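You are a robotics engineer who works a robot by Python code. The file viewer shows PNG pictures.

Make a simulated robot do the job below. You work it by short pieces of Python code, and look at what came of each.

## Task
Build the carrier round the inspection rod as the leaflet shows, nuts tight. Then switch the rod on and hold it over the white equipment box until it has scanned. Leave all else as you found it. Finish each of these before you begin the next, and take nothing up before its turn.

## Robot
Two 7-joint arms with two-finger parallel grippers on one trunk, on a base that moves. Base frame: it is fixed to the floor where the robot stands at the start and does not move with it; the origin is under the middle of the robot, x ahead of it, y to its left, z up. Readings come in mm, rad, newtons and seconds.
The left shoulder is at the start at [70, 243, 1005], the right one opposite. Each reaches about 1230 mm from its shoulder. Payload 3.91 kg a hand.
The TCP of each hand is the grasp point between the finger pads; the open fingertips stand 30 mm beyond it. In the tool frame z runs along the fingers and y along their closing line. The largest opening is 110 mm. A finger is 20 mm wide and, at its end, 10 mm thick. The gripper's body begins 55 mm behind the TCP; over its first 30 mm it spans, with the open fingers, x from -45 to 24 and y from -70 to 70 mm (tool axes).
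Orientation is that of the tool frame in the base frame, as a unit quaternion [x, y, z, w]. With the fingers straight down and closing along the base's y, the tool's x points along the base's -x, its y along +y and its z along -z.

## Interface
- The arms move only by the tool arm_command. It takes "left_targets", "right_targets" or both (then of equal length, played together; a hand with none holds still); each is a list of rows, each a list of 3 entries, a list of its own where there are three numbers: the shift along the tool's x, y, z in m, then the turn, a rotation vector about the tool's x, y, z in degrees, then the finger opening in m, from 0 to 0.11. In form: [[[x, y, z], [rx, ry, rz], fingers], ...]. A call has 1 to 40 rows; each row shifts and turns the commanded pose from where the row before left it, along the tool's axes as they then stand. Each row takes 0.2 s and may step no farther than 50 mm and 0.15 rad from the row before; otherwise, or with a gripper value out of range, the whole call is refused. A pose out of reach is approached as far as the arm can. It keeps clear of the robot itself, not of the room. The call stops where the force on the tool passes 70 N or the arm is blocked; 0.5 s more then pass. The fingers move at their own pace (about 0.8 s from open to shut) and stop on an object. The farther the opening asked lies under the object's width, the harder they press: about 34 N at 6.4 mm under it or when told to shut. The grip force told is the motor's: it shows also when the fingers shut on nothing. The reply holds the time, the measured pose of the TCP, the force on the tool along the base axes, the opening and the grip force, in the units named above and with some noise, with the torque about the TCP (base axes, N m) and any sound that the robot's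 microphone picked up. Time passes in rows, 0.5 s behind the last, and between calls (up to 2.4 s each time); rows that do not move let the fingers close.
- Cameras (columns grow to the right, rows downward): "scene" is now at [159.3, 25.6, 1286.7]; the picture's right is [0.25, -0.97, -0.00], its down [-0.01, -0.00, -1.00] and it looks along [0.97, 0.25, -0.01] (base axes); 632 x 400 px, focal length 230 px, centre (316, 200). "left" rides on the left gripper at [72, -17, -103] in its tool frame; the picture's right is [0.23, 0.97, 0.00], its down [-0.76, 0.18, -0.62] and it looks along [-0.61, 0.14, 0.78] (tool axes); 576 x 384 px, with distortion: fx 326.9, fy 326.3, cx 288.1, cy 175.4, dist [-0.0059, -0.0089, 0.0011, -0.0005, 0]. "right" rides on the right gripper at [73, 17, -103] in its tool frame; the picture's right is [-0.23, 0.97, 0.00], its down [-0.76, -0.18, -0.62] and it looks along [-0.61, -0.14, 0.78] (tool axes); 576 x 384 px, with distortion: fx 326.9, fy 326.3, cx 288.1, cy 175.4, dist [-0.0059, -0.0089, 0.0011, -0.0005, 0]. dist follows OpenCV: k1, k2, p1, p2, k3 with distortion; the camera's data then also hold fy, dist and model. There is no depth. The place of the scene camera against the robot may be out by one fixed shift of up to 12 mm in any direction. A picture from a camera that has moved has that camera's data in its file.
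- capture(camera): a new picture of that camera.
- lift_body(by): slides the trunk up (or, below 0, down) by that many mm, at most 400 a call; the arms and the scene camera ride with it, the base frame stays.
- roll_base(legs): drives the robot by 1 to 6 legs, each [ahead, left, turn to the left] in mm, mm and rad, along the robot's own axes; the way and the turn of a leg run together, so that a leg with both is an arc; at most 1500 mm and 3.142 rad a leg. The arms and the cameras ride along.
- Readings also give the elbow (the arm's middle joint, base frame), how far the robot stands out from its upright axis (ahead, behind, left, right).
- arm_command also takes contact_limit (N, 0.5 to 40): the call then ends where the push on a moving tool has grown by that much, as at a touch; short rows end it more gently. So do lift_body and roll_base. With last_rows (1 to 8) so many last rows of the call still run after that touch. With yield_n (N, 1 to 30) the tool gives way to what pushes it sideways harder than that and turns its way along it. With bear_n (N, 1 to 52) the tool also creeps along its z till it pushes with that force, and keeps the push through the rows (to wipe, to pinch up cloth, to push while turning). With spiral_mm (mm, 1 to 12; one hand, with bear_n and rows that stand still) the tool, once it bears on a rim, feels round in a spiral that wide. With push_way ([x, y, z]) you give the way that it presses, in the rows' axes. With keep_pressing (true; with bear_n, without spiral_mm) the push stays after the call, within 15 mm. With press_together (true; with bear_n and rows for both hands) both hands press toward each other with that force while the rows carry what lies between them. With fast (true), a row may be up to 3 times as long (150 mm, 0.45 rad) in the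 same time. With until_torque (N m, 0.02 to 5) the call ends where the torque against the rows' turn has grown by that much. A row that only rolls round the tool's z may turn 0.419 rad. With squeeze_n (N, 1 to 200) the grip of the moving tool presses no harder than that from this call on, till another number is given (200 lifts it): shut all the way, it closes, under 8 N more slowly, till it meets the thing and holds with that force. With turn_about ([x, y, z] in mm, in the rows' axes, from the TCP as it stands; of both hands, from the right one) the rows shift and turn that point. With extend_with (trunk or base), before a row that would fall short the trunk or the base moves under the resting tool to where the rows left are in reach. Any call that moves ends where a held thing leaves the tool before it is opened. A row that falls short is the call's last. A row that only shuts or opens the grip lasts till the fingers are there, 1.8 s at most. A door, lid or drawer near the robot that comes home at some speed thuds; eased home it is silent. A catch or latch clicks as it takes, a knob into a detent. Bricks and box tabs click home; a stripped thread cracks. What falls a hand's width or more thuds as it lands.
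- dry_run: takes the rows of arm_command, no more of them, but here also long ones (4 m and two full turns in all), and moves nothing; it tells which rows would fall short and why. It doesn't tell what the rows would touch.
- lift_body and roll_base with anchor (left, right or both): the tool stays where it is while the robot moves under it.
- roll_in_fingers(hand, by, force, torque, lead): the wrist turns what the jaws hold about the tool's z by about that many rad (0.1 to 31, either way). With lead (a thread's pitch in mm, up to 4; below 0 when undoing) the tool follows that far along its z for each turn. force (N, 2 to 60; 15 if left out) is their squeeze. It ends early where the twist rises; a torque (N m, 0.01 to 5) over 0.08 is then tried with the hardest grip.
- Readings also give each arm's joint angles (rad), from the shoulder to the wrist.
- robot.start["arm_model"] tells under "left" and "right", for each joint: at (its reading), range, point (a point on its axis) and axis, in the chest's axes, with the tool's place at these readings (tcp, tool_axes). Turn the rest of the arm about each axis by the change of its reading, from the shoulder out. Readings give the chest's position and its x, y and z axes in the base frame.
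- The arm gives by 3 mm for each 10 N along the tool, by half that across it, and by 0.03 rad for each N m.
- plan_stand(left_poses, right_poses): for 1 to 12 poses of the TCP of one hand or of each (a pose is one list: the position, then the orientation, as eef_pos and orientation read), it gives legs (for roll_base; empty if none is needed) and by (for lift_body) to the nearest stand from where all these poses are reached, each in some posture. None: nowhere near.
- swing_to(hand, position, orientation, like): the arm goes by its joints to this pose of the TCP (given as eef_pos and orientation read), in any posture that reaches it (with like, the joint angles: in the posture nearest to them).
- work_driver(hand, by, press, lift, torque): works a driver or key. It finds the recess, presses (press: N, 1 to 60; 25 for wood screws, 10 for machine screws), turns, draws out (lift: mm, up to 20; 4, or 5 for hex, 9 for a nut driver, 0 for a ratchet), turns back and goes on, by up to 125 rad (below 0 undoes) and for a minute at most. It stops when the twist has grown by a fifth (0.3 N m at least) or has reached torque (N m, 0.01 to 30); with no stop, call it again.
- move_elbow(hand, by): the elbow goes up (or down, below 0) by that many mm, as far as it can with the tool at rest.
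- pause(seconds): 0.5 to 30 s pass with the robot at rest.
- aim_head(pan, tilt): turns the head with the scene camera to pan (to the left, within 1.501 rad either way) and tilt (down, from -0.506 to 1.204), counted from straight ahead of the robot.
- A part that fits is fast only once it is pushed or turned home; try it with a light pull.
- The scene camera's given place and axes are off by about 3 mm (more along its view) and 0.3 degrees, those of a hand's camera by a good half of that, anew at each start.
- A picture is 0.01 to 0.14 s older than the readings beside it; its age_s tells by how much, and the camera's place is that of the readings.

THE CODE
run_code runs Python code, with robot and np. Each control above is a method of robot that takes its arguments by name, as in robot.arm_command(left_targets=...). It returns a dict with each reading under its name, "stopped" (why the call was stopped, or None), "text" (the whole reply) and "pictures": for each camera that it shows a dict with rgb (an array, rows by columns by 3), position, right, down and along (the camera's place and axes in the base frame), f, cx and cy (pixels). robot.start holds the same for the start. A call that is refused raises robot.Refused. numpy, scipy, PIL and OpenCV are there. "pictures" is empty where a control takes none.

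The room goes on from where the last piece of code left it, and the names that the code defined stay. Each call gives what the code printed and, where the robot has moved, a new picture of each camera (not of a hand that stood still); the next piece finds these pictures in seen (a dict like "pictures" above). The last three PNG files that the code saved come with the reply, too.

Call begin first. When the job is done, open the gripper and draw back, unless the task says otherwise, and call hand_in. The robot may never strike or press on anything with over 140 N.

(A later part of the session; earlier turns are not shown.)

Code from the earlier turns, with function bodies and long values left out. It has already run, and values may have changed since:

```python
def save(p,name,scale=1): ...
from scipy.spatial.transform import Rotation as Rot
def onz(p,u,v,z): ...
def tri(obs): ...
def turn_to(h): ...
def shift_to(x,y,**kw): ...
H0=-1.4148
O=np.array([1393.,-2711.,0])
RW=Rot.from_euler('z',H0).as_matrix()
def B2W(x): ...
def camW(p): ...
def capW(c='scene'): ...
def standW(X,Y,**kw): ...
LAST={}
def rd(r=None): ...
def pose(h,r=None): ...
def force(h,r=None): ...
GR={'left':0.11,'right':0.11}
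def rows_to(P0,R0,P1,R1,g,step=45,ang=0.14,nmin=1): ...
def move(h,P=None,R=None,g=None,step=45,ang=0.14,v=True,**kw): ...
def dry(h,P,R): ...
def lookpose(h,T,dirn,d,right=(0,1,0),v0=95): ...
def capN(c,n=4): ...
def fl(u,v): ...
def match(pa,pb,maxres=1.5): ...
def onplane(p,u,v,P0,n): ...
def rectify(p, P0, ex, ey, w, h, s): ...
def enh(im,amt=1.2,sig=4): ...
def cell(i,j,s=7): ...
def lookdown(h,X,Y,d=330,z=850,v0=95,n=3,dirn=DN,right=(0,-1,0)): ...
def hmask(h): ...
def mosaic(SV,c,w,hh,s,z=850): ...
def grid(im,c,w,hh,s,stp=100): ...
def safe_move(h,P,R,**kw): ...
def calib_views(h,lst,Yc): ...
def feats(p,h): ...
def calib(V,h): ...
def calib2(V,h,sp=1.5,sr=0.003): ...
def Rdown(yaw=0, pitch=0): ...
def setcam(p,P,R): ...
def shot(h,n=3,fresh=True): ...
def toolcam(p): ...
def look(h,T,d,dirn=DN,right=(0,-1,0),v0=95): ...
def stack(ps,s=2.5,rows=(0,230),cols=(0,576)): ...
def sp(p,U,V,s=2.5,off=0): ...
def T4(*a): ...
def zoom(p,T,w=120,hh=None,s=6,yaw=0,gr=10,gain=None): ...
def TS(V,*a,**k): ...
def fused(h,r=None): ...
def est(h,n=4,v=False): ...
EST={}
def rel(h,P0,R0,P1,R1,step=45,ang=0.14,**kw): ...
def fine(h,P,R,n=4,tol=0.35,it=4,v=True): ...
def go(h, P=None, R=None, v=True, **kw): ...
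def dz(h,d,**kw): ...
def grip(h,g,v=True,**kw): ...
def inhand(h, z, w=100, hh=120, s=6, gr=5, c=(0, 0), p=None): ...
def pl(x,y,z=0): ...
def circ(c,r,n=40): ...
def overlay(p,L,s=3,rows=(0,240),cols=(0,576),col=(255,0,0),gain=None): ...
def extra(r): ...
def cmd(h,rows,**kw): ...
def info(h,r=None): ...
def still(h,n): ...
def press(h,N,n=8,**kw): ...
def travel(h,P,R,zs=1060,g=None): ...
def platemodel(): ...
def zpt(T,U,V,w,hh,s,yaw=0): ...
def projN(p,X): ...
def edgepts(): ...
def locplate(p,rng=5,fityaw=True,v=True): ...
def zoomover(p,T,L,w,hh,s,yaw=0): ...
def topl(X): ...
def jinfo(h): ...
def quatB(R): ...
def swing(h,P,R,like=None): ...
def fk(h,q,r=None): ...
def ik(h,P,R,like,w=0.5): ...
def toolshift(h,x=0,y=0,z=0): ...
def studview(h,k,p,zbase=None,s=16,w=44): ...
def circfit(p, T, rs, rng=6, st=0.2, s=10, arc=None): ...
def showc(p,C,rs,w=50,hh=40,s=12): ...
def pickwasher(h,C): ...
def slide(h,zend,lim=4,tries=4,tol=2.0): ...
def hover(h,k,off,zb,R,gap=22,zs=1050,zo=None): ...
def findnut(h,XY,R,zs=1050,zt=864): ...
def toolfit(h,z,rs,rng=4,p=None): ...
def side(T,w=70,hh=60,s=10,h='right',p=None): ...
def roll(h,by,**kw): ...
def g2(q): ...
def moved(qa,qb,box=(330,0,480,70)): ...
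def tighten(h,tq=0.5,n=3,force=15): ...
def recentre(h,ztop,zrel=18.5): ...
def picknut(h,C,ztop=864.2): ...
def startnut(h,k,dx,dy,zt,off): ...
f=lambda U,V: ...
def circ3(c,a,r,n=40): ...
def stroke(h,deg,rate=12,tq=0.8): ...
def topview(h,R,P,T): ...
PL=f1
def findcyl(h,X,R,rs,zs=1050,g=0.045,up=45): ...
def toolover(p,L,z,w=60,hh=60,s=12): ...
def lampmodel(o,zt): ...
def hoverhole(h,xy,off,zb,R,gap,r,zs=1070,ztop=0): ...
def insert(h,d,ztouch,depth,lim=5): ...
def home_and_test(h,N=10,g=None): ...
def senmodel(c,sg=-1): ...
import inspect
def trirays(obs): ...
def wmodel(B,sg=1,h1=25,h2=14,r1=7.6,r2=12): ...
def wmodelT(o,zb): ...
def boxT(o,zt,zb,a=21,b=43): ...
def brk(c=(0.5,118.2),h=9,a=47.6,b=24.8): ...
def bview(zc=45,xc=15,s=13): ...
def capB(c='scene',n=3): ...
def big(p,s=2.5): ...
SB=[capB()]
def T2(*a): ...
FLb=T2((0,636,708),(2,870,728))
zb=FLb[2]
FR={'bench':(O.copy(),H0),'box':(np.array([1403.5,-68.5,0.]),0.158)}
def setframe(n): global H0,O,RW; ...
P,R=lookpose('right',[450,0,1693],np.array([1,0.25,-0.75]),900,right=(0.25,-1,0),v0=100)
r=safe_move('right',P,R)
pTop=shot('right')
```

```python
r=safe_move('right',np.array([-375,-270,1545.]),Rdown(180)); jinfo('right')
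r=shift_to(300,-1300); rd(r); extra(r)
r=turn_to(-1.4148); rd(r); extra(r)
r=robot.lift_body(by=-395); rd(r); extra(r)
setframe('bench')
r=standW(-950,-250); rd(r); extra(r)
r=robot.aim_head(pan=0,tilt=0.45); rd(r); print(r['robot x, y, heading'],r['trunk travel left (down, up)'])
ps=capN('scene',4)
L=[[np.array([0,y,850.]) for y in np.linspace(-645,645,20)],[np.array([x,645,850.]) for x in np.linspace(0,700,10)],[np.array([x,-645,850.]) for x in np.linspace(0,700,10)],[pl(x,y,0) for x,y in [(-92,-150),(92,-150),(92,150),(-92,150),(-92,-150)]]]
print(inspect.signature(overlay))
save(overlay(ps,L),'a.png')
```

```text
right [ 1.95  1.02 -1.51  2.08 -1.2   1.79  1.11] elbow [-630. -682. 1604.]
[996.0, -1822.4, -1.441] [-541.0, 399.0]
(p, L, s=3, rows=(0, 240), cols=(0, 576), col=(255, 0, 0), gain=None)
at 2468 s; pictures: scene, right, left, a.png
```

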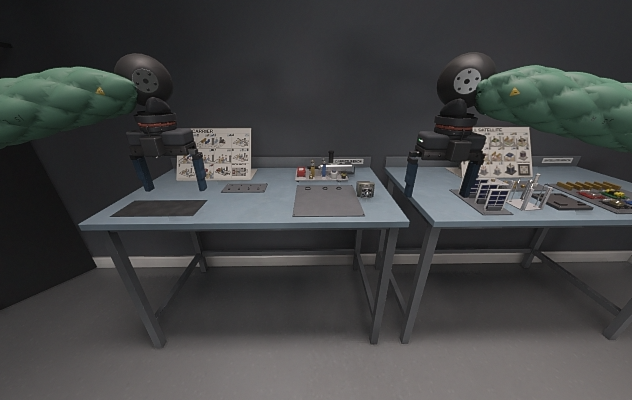

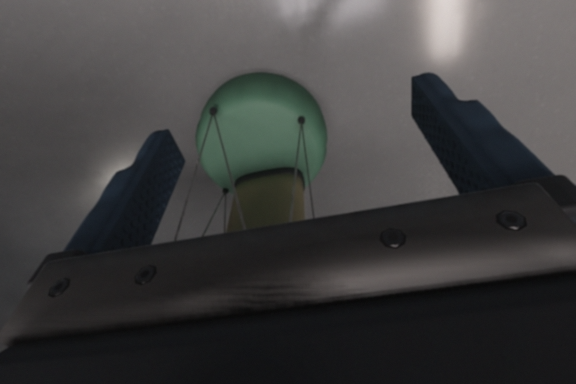

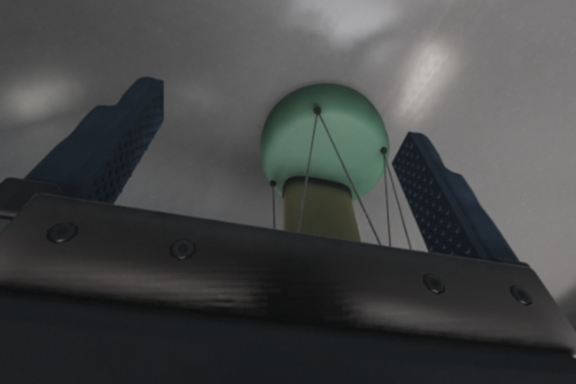

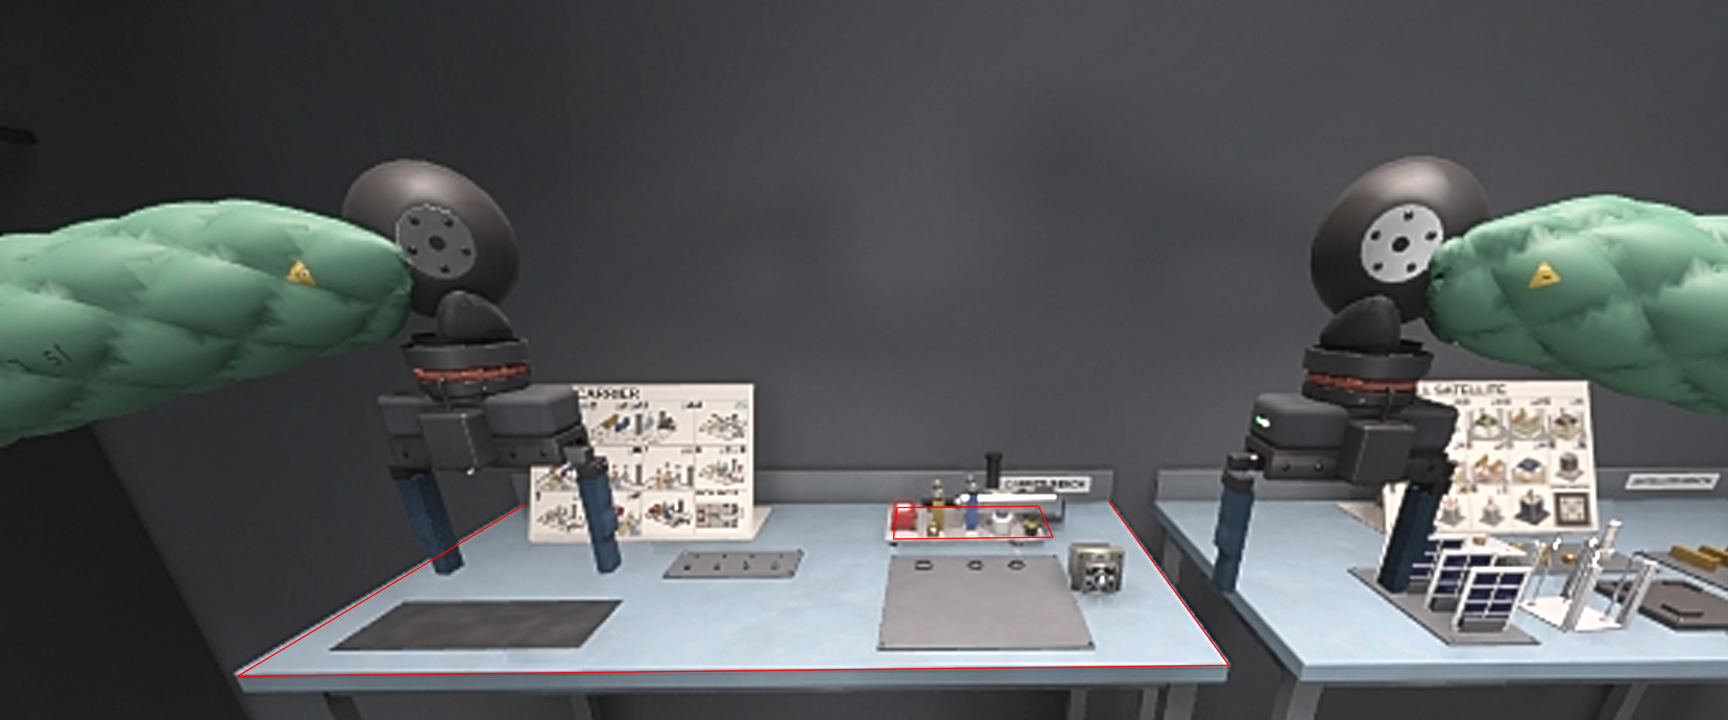

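```python
r=turn_to(H0); rd(r)
r=standW(-370,-250); rd(r); extra(r); print(r['robot x, y, heading'])
r=robot.aim_head(pan=-0.1,tilt=0.55); rd(r)
info('right'); info('left')
R=Rdown(180)
Bt=pl(0,-115,64.5)
Pg=Bt+[5,0,30+50]
GR['right']=0.04
travel('right',Pg,R,zs=1080); fine('right',Pg,R,it=2); jinfo('right')
p=setcam(shot('right'),Pg,R)
save(zoomover(p,Bt,[circ(Bt,6.5)],90,60,14,0),'a.png')
```

```text
[1086.4, -2389.9, -1.405]
right P [ 256.3 -510.2 1146.3] z [ 0.001  0.008 -1.   ] yaw -179.7 F [-0.6 -0.3  0.6] T [-0.04 -0.02 -0.01] gap 110.1 gf 0.0 
left P [ 283.9   67.5 1148. ] z [-0.    -0.003 -1.   ] yaw -179.3 F [-0.2  0.2 -0.2] T [-0.02 -0.04 -0.05] gap 110.0 gf 0.1 
fine 1 [0.96 0.04 0.04] 0.4
right [ 1.74  0.64 -1.62  1.45 -1.45  1.62  0.82] elbow [ 155. -783. 1170.]
at 2489 s; pictures: scene, right, left, a.png
```

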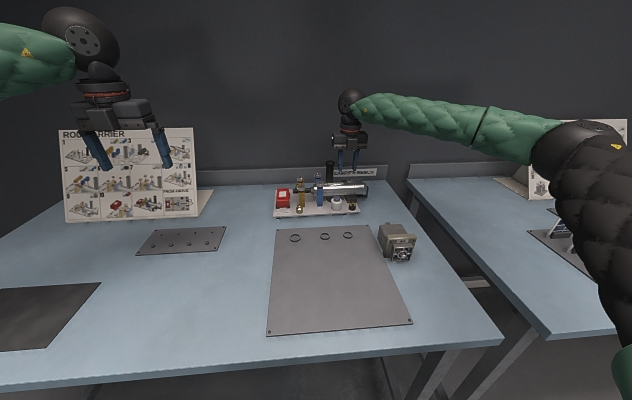

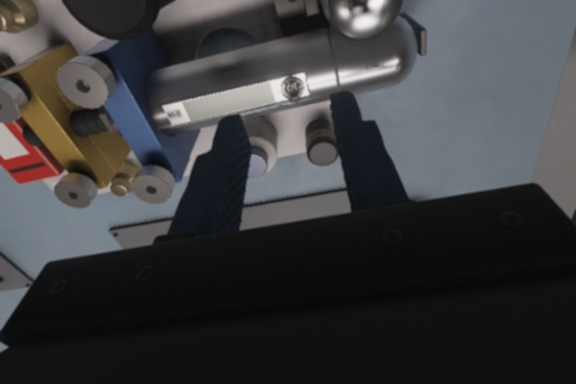

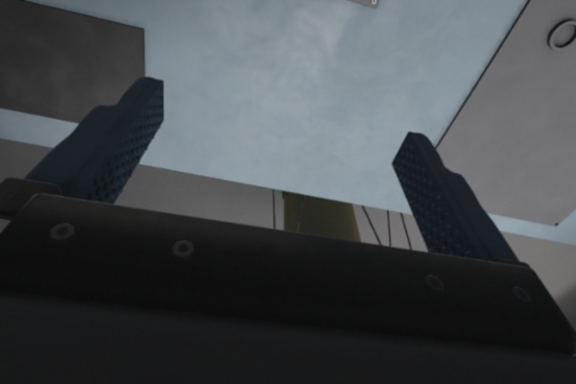

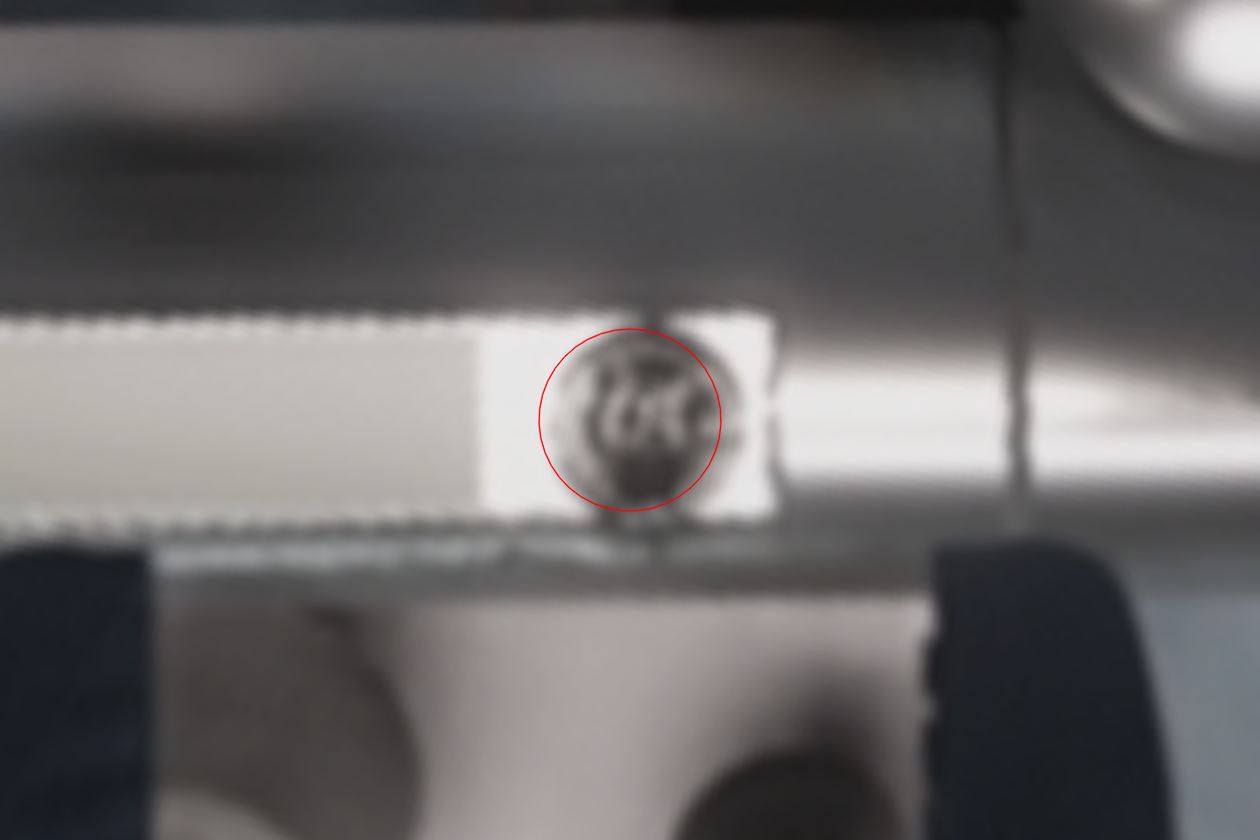

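```python
Bt2=Bt+[-0.4,-1.1,0]
grip('right',0.0,v=False)
Pg=Bt2+[0,0,30+12]
r=go('right',Pg,R,step=10,contact_limit=3); fine('right',Pg,R,it=2)
r=dz('right',-20,step=1.5,contact_limit=6)
rd(); extra(LAST['r']); info('right')
r=dz('right',50,step=10)
grip('right',0.11,v=False)
p=shot('right')
save(zoomover(p,pl(0,-85,64.5),[],110,50,14,0),'a.png')
```

```text
right P [ 532.9 -444.6  970.1] z [ 0.003 -0.003 -1.   ] yaw 179.8 F [-0.1  0.2  0. ] T [-0.03  0.    0.  ] gap 0.1 gf 26.2 
fine 1 [ 0.09 -0.47 -0.1 ] 0.29
   >> heard: click | stopped in row 11 (right hand): the force on the tool changed by as much as was asked; the commanded pose now lies on the row's line, as far along as the tool got
right P [ 531.7 -444.4  959.4] z [-0.007 -0.004 -1.   ] yaw -179.6 F [-0.2 -0.3  2. ] T [-0.01 -0.03  0.  ] gap 0.1 gf 26.3 STOP
right P [ 531.7 -444.4  959.4] z [-0.007 -0.004 -1.   ] yaw -179.6 F [ 0.3 -1.1  2.2] T [-0.07  0.02  0.01] gap 0.1 gf 26.8 
right P [ 530.  -443.8 1009.7] z [-0.007 -0.004 -1.   ] yaw -179.6 F [ 0.5  0.  -0.5] T [ 0.02 -0.03  0.02] gap 0.1 gf 26.5
at 2504 s; pictures: scene, right, a.png
```

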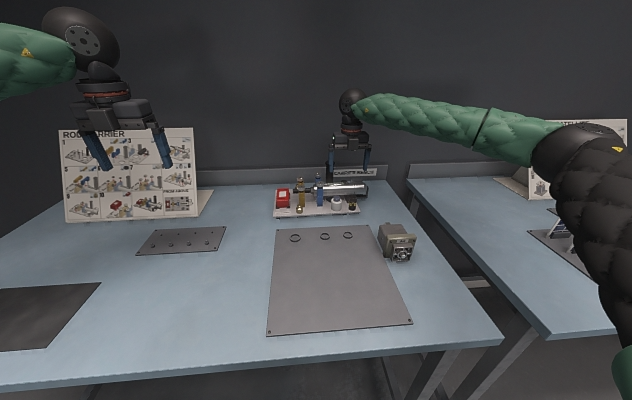

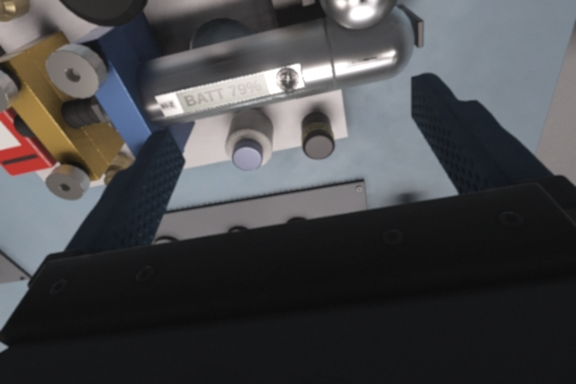

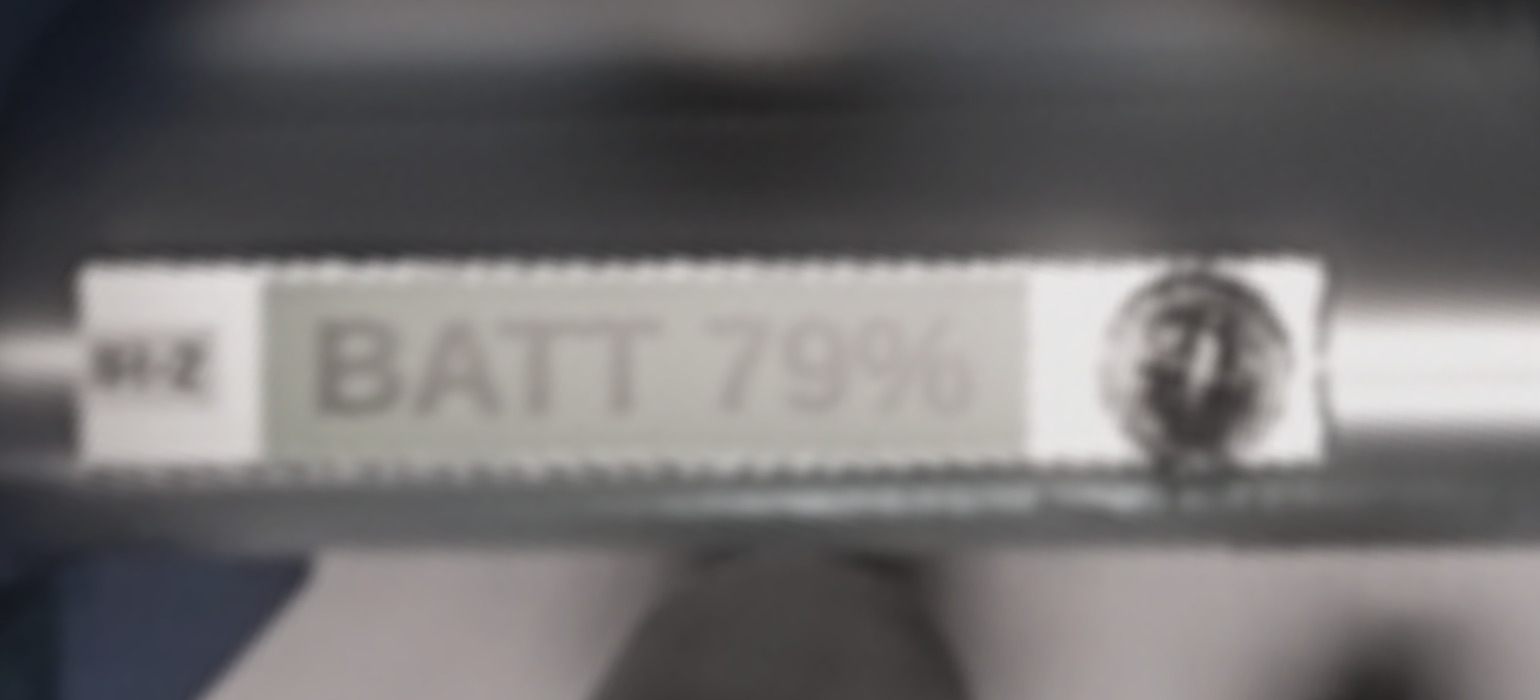

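```python
ims=[]
for i in range(2):
    r=robot.pause(seconds=2.5); rd(r); extra(r)
    ims.append(np.array(zoomover(shot('right'),pl(0,-85,64.5),[],110,24,8,0)))
save(np.vstack(ims),'a.png')
Hc=pl(72.8,-63,114)
HV2=[]
R=Rdown(180)
for dx,dy in [(0,0),(5,75),(5,-60)]:
    Pg=Hc+[dx,dy,60]
    travel('right',Pg,R,zs=1040); fine('right',Pg,R,it=2)
    HV2.append(setcam(shot('right'),Pg,R))
def hmodel(c,zt=114): 
    c=np.array(c,float); return [circ(c,18),circ(c-[0,0,10],18),circ(c-[0,0,55],15),circ(c-[0,0,zt-8],17)]
save(np.hstack([np.array(zoomover(q,Hc-[0,0,30],hmodel(Hc),110,110,5.4,0)) for q in HV2]),'b.png')
```

```text
fine 1 [-0.37 -0.   -0.79] 0.2
fine 1 [-0.6  -0.16  0.23] 0.46
fine 1 [0.37 0.49 0.25] 0.5
at 2538 s; pictures: scene, right, a.png, b.png
```

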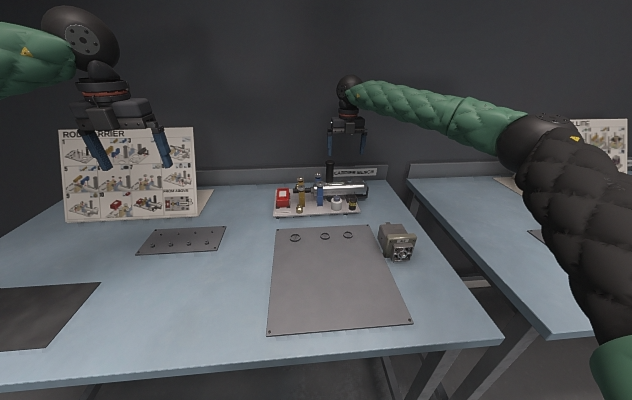

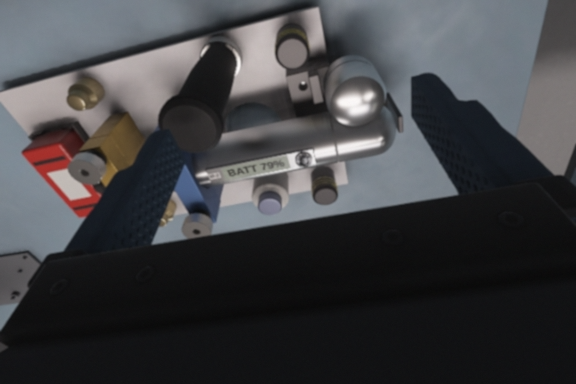

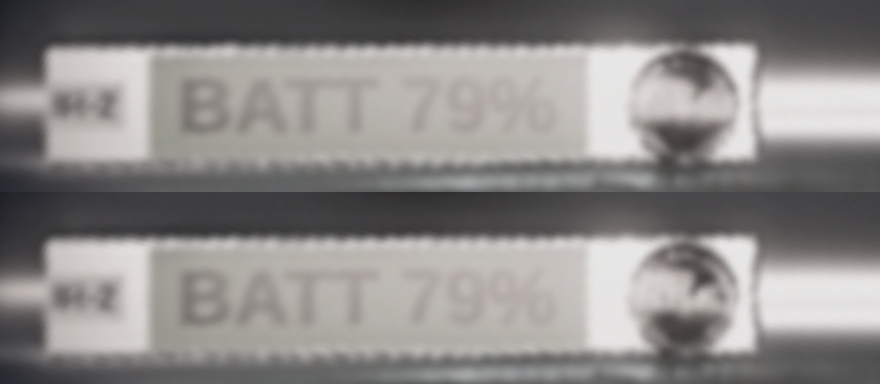

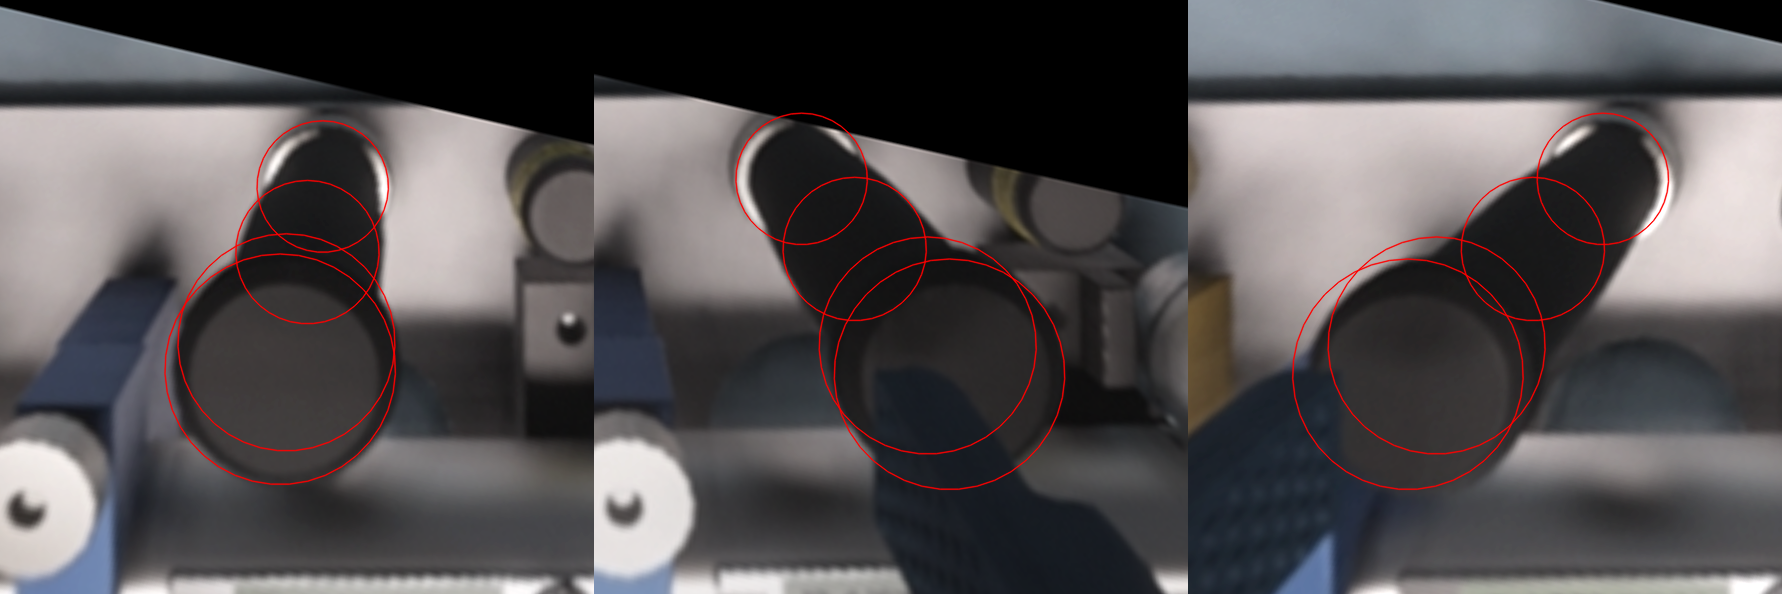

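```python
print([ (j['range']) for j in robot.start['arm_model']['right']['joints']] if 'joints' in robot.start['arm_model']['right'] else robot.start['arm_model']['right'].keys())
Hc=pl(72.8,-63,114)+[-1.0,-0.8,0]
Rh=Rdown(233)
Pg=Hc+[0,0,50]
GR['right']=0.046
travel('right',Pg,Rh,zs=1040); fine('right',Pg,Rh,it=2); jinfo('right')
p=setcam(shot('right'),Pg,Rh)
C,sc=circfit(p,Hc,[(14.7,-1)],rng=4,st=0.1);print(C-Hc,sc)
save(zoomover(p,Hc,[circ(C,14.7),circ(C-[0,0,4],17.3)],70,70,10,53),'a.png')
```

```text
dict_keys(['at', 'range', 'point', 'axis', 'slides', 'tcp', 'tool_axes'])
fine 1 [ 0.95 -0.13  0.38] 0.08
right [ 1.71  0.47 -1.57  1.2  -1.48  1.67 -0.19] elbow [ 198. -703. 1172.]
[ 0.5 -2.1  0. ] 0.4902214615201174
at 2547 s; pictures: scene, right, a.png
```

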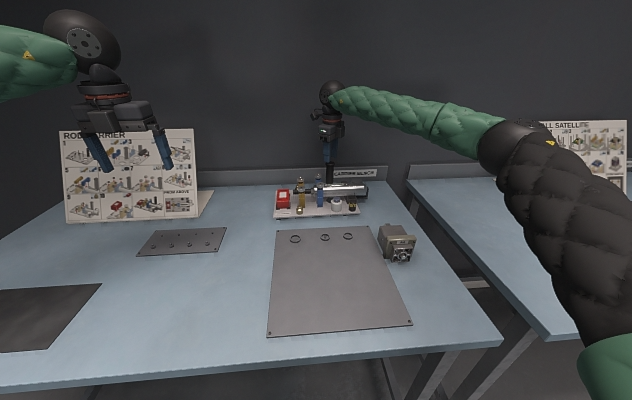

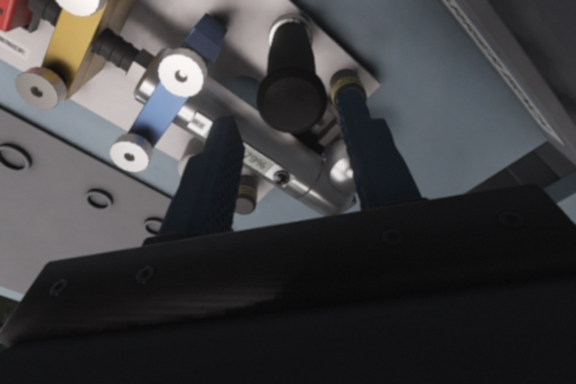

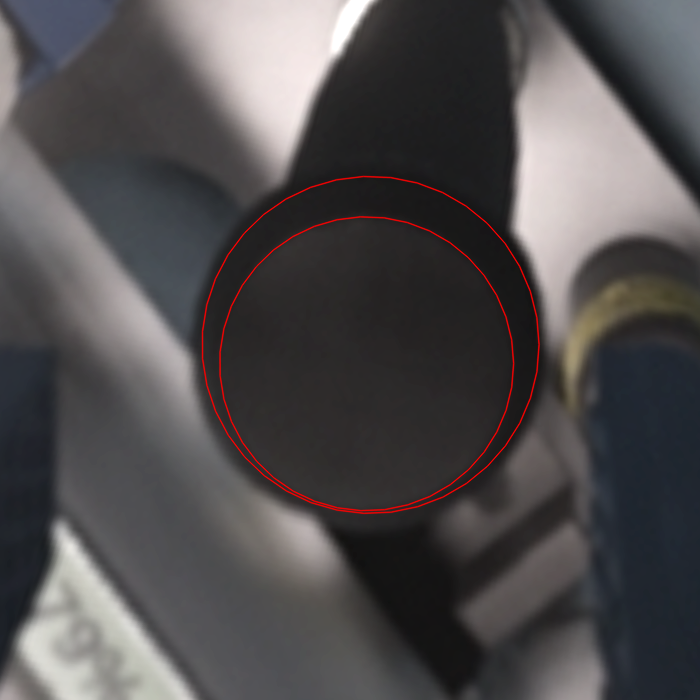

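```python
Pg=np.array([C[0]+0.2,C[1]+0.3,1010]); go('right',Pg,Rh,v=False)
Pg[2]=936
r=go('right',Pg,Rh,step=8,contact_limit=4)
if not r['stopped']:
    fine('right',Pg,Rh,it=2)
    grip('right',0.0,squeeze_n=200); rd(); info('right')
    print(RW.T@np.array(LAST['r']['right_mean force']))
```

```text
right P [ 603.2 -392.9  935.5] z [-0.002  0.001 -1.   ] yaw -127.0 F [-0.1  0.3  0.3] T [ 0.01 -0.    0.02] gap 46.0 gf 0.0 
fine 0 [-0.23 -0.33 -0.24] 0.13
right P [ 605.2 -394.2  934.6] z [ 0.006 -0.    -1.   ] yaw -127.0 F [ 0.1 -1.7 -0.3] T [ 0.   -0.11 -0.04] gap 35.1 gf 33.3 
right P [ 605.2 -394.2  934.6] z [ 0.006 -0.    -1.   ] yaw -127.0 F [-0.4 -3.3  0.2] T [ 0.01 -0.12 -0.02] gap 35.1 gf 33.9 
[-0.147 -2.67  -0.13 ]
at 2556 s; pictures: scene, right
```

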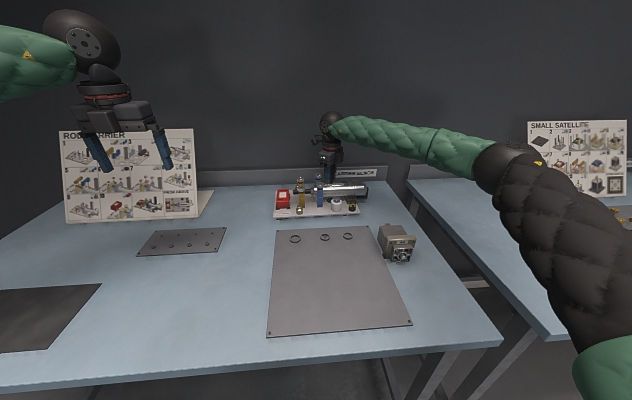

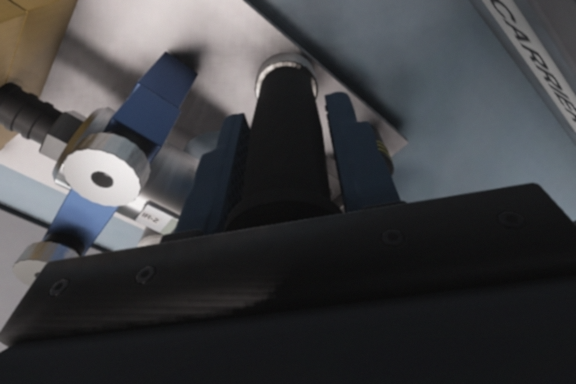

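```python
def ft(h,t=0.8):
    r=robot.pause(seconds=t); rd(r); extra(r); P,R=pose(h)
    print('P',P.round(1),'z',R[:,2].round(3),'Fm',(RW.T@np.array(r[h+'_mean force'])).round(1),'T',(RW.T@np.array(r[h+'_wrist_torque'])).round(2),'gap',r[h+'_finger_gap'],'gf',r[h+'_grasp_force'])
pG0=shot('right'); EST['right']=fused('right')
for i in range(5):
    r=dz('right',4,step=1.5,v=False); ft('right')
    if LAST['r']['right_finger_gap']>38: break
```

```text
P [ 605.2 -394.2  934.7] z [ 0.007  0.001 -1.   ] Fm [-1.6 -3.  -7.8] T [ 0.09 -0.07  0.08] gap 35.1 gf 33.8
P [ 604.4 -393.4  937. ] z [ 0.01  -0.006 -1.   ] Fm [ -1.4  -1.6 -17.1] T [-0.12 -0.18  0.13] gap 35.1 gf 34.4
P [ 603.7 -392.6  940.4] z [ 0.014 -0.008 -1.   ] Fm [ -3.7   1.3 -20.6] T [-0.17 -0.33  0.38] gap 35.1 gf 34.4
P [ 603.7 -392.8  943.6] z [ 0.011 -0.009 -1.   ] Fm [ -3.7   1.  -20.4] T [-0.32 -0.37  0.39] gap 35.1 gf 34.0
P [ 603.6 -392.8  947.1] z [ 0.016 -0.009 -1.   ] Fm [ -2.9   0.9 -21.2] T [-0.25 -0.43  0.37] gap 35.2 gf 33.8
at 2565 s; pictures: scene, right
```

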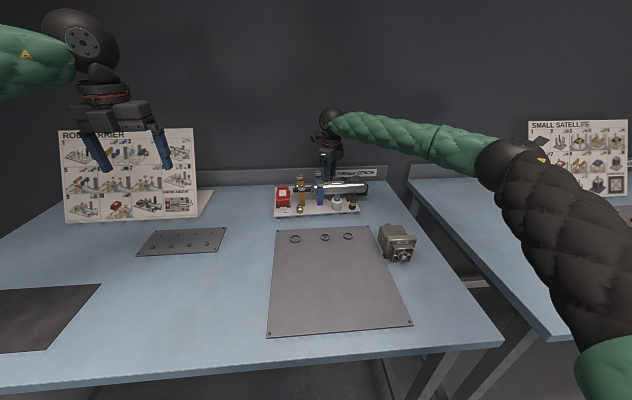

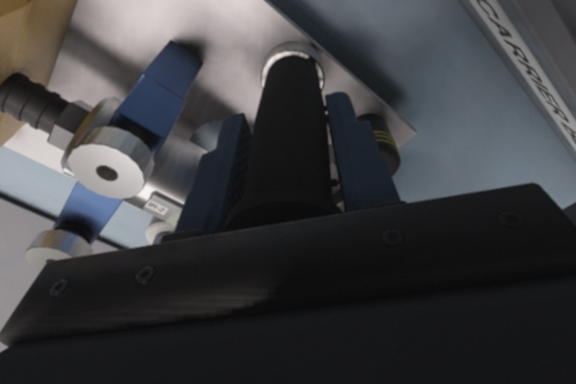

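```python
pG1=shot('right'); ft('right',2.0)
Ts=[]
for i in range(6):
    r=robot.pause(seconds=0.5); Ts.append(np.r_[RW.T@np.array(r['right_mean force']),RW.T@np.array(r['right_wrist_torque'])])
print(np.mean(Ts,0).round(3))
ps1=capN('scene',5)
for i in range(5):
    r=dz('right',-4,step=1.5,v=False); ft('right')
pG2=shot('right')
save(stack([pG0,pG1,pG2],s=2.2,rows=(0,260)),'a.png')
```

```text
P [ 603.6 -392.8  947.1] z [ 0.016 -0.009 -1.   ] Fm [ -3.1   0.9 -21.4] T [-0.26 -0.47  0.29] gap 35.2 gf 34.3
[ -3.068   0.818 -21.137  -0.269  -0.464   0.31 ]
P [ 603.6 -393.3  946.2] z [ 0.011 -0.011 -1.   ] Fm [  1.2   0.4 -16.8] T [-0.37 -0.23  0.34] gap 35.2 gf 34.0
P [ 605.9 -392.8  944.3] z [ 0.    -0.004 -1.   ] Fm [  5.3  -2.1 -12.1] T [-0.14  0.12  0.22] gap 35.2 gf 33.3
P [ 605.9 -394.4  941.4] z [-0.007  0.003 -1.   ] Fm [ 7.  -3.6 -9.3] T [0.15 0.45 0.03] gap 35.2 gf 33.6
P [ 605.4 -394.7  939.6] z [-0.014  0.008 -1.   ] Fm [10.9 -4.6 -6.1] T [ 0.29  0.63 -0.07] gap 35.2 gf 33.4
P [ 607.3 -394.5  936.6] z [-0.018  0.014 -1.   ] Fm [12.7 -5.4 -4.2] T [0.41 0.8  0.  ] gap 35.2 gf 34.1
at 2579 s; pictures: scene, right, a.png
```

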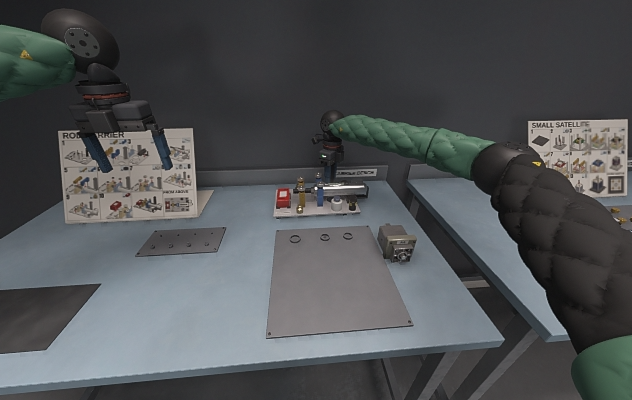

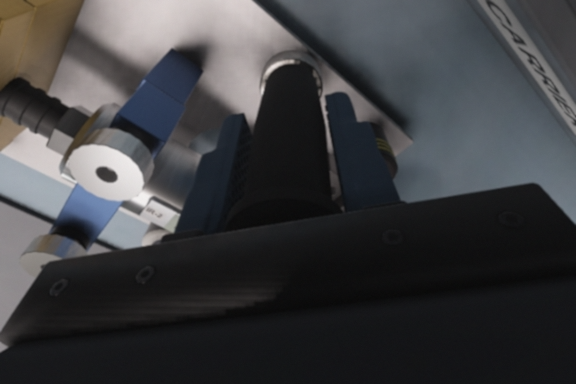

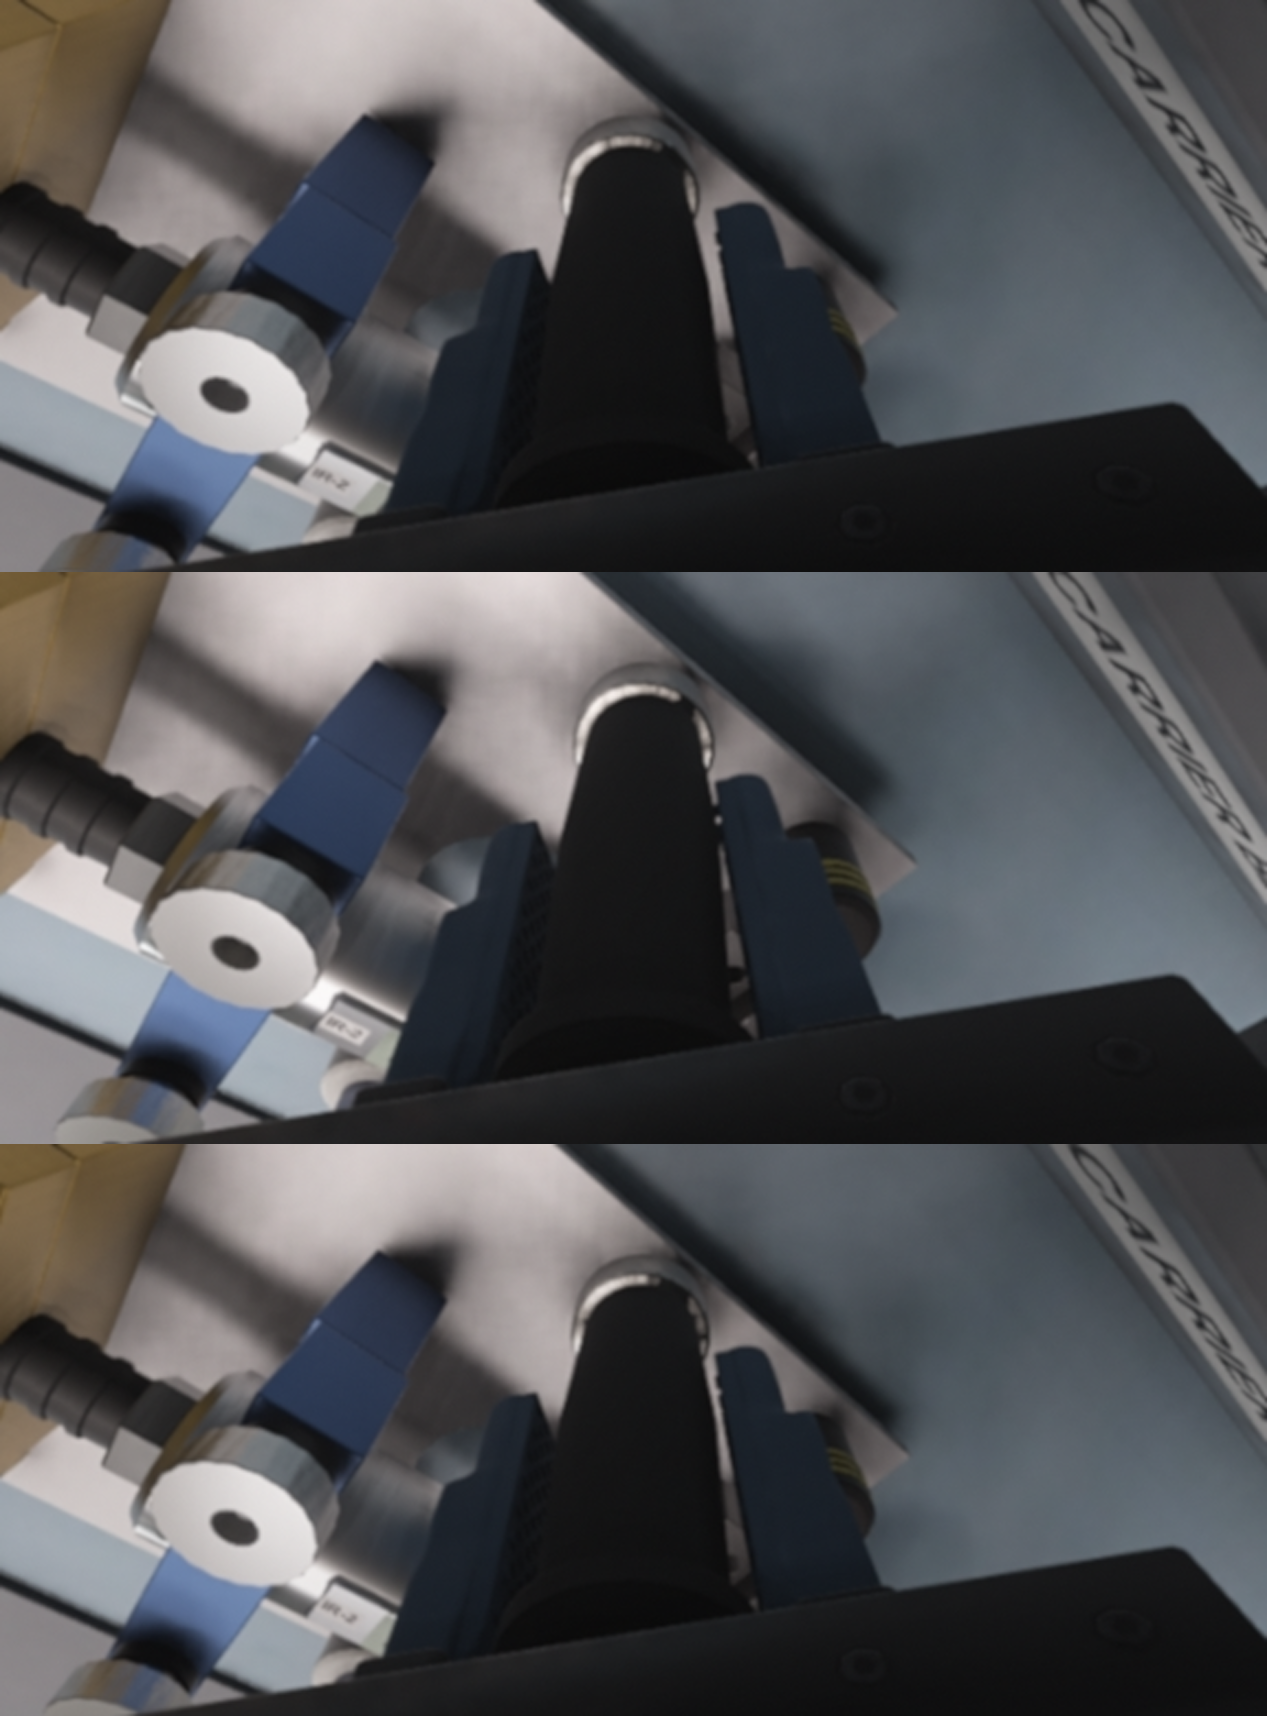

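```python
for i in range(6):
    F=RW.T@np.array(LAST['r']['right_mean force']); P0,R0=pose('right')
    if np.linalg.norm(F)<2.5: break
    d=F*np.array([0.3,0.3,0.25])
    rel('right',P0,R0,P0+d,R0,step=1.5); ft('right')
grip('right',0.046)
EST['right']=fused('right')
r=dz('right',95,step=10,contact_limit=4)
print(robot.start['arm_model']['right']['range'],robot.start['arm_model']['left']['range'])
```

```text
P [ 607.8 -394.5  936.6] z [-0.003  0.012 -1.   ] Fm [ 2.3 -2.7 -2.2] T [0.44 0.46 0.01] gap 35.2 gf 34.0
P [ 608.  -394.6  936.6] z [-0.003  0.008 -1.   ] Fm [-2.4  0.6  2.3] T [0.34 0.24 0.07] gap 35.2 gf 34.2
P [ 608.1 -394.8  936.6] z [-0.001  0.007 -1.   ] Fm [-0.4 -0.6  2.8] T [0.27 0.25 0.13] gap 35.1 gf 34.3
P [ 608.1 -394.8  936.6] z [-0.003  0.003 -1.   ] Fm [ 0.3 -1.6  1.6] T [0.21 0.13 0.1 ] gap 35.2 gf 33.7
right P [ 607.  -395.2  935.7] z [ 0.  0. -1.] yaw -127.1 F [-0.9  0.  -0.7] T [ 0.01 -0.02  0.01] gap 46.6 gf 0.0 
right P [ 607.6 -396.5 1029.8] z [ 0.002 -0.001 -1.   ] yaw -127.1 F [ 0.3 -0.  -0.6] T [ 0.01 -0.01  0.04] gap 46.6 gf 0.1 
[[-1.15192, 2.96706], [-0.40143, 2.56563], [-2.56563, 2.56563], [0.03491, 2.51327], [-2.86234, 2.86234], [-2.00713, 2.00713], [-3.00197, 3.00197]] [[-1.15192, 2.96706], [-0.40143, 2.56563], [-2.56563, 2.56563], [0.03491, 2.51327], [-2.86234, 2.86234], [-2.00713, 2.00713], [-3.00197, 3.00197]]
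at 2590 s; pictures: scene, right
```

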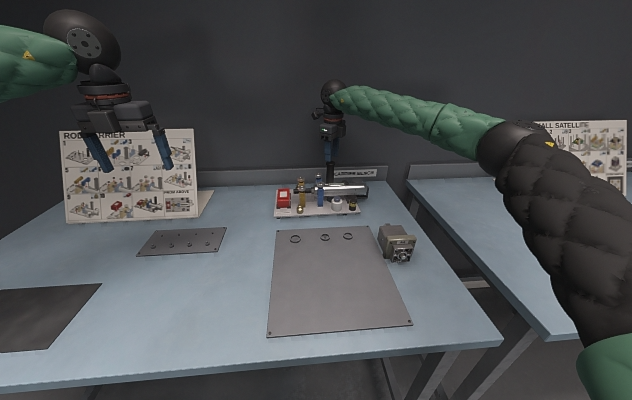

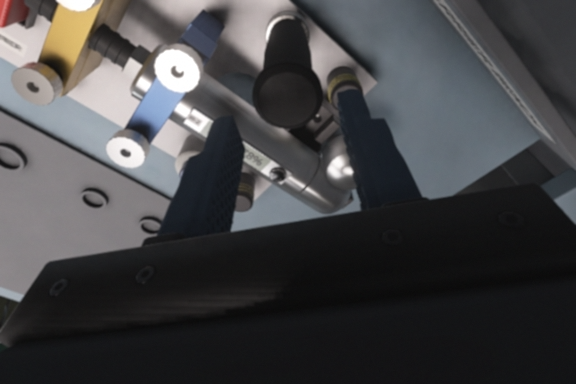

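```python
go('right',[560,-420,1100],Rdown(180),v=False); grip('right',0.11,v=False)
r=standW(-360,-330); rd(r); extra(r); print(r['robot x, y, heading'])
r=robot.aim_head(pan=0,tilt=0.5); rd(r)
PL0=dict(PL)
R=Rdown(180,22)
Pg=np.array([540,-330,1090.]); travel('right',Pg,R,zs=1090); fine('right',Pg,R,it=2); jinfo('right')
p=setcam(shot('right'),Pg,R)
PL=locplate(p,rng=8); print(PL); PL=locplate(p,rng=3); print(PL)
save(overlay(p,platemodel()),'a.png')
```

```text
[1009.9, -2402.0, -1.411]
fine 1 [-0.72  0.22  0.59] 0.08
right [ 1.78  0.43 -1.55  1.52 -1.73  1.51  1.1 ] elbow [ 203. -762. 1208.]
plate fit [ 5.03 -2.2 ] -0.48 inl 90 / 181 nx 73 ny 17
{'c': array([ 536.212, -329.714,  864.   ]), 'yaw': np.float64(0.1166029462107912)}
plate fit [-0.01 -0.01] 0.05 inl 105 / 164 nx 85 ny 20
{'c': array([ 536.205, -329.725,  864.   ]), 'yaw': np.float64(0.16723125193083838)}
at 2605 s; pictures: scene, right, left, a.png
```

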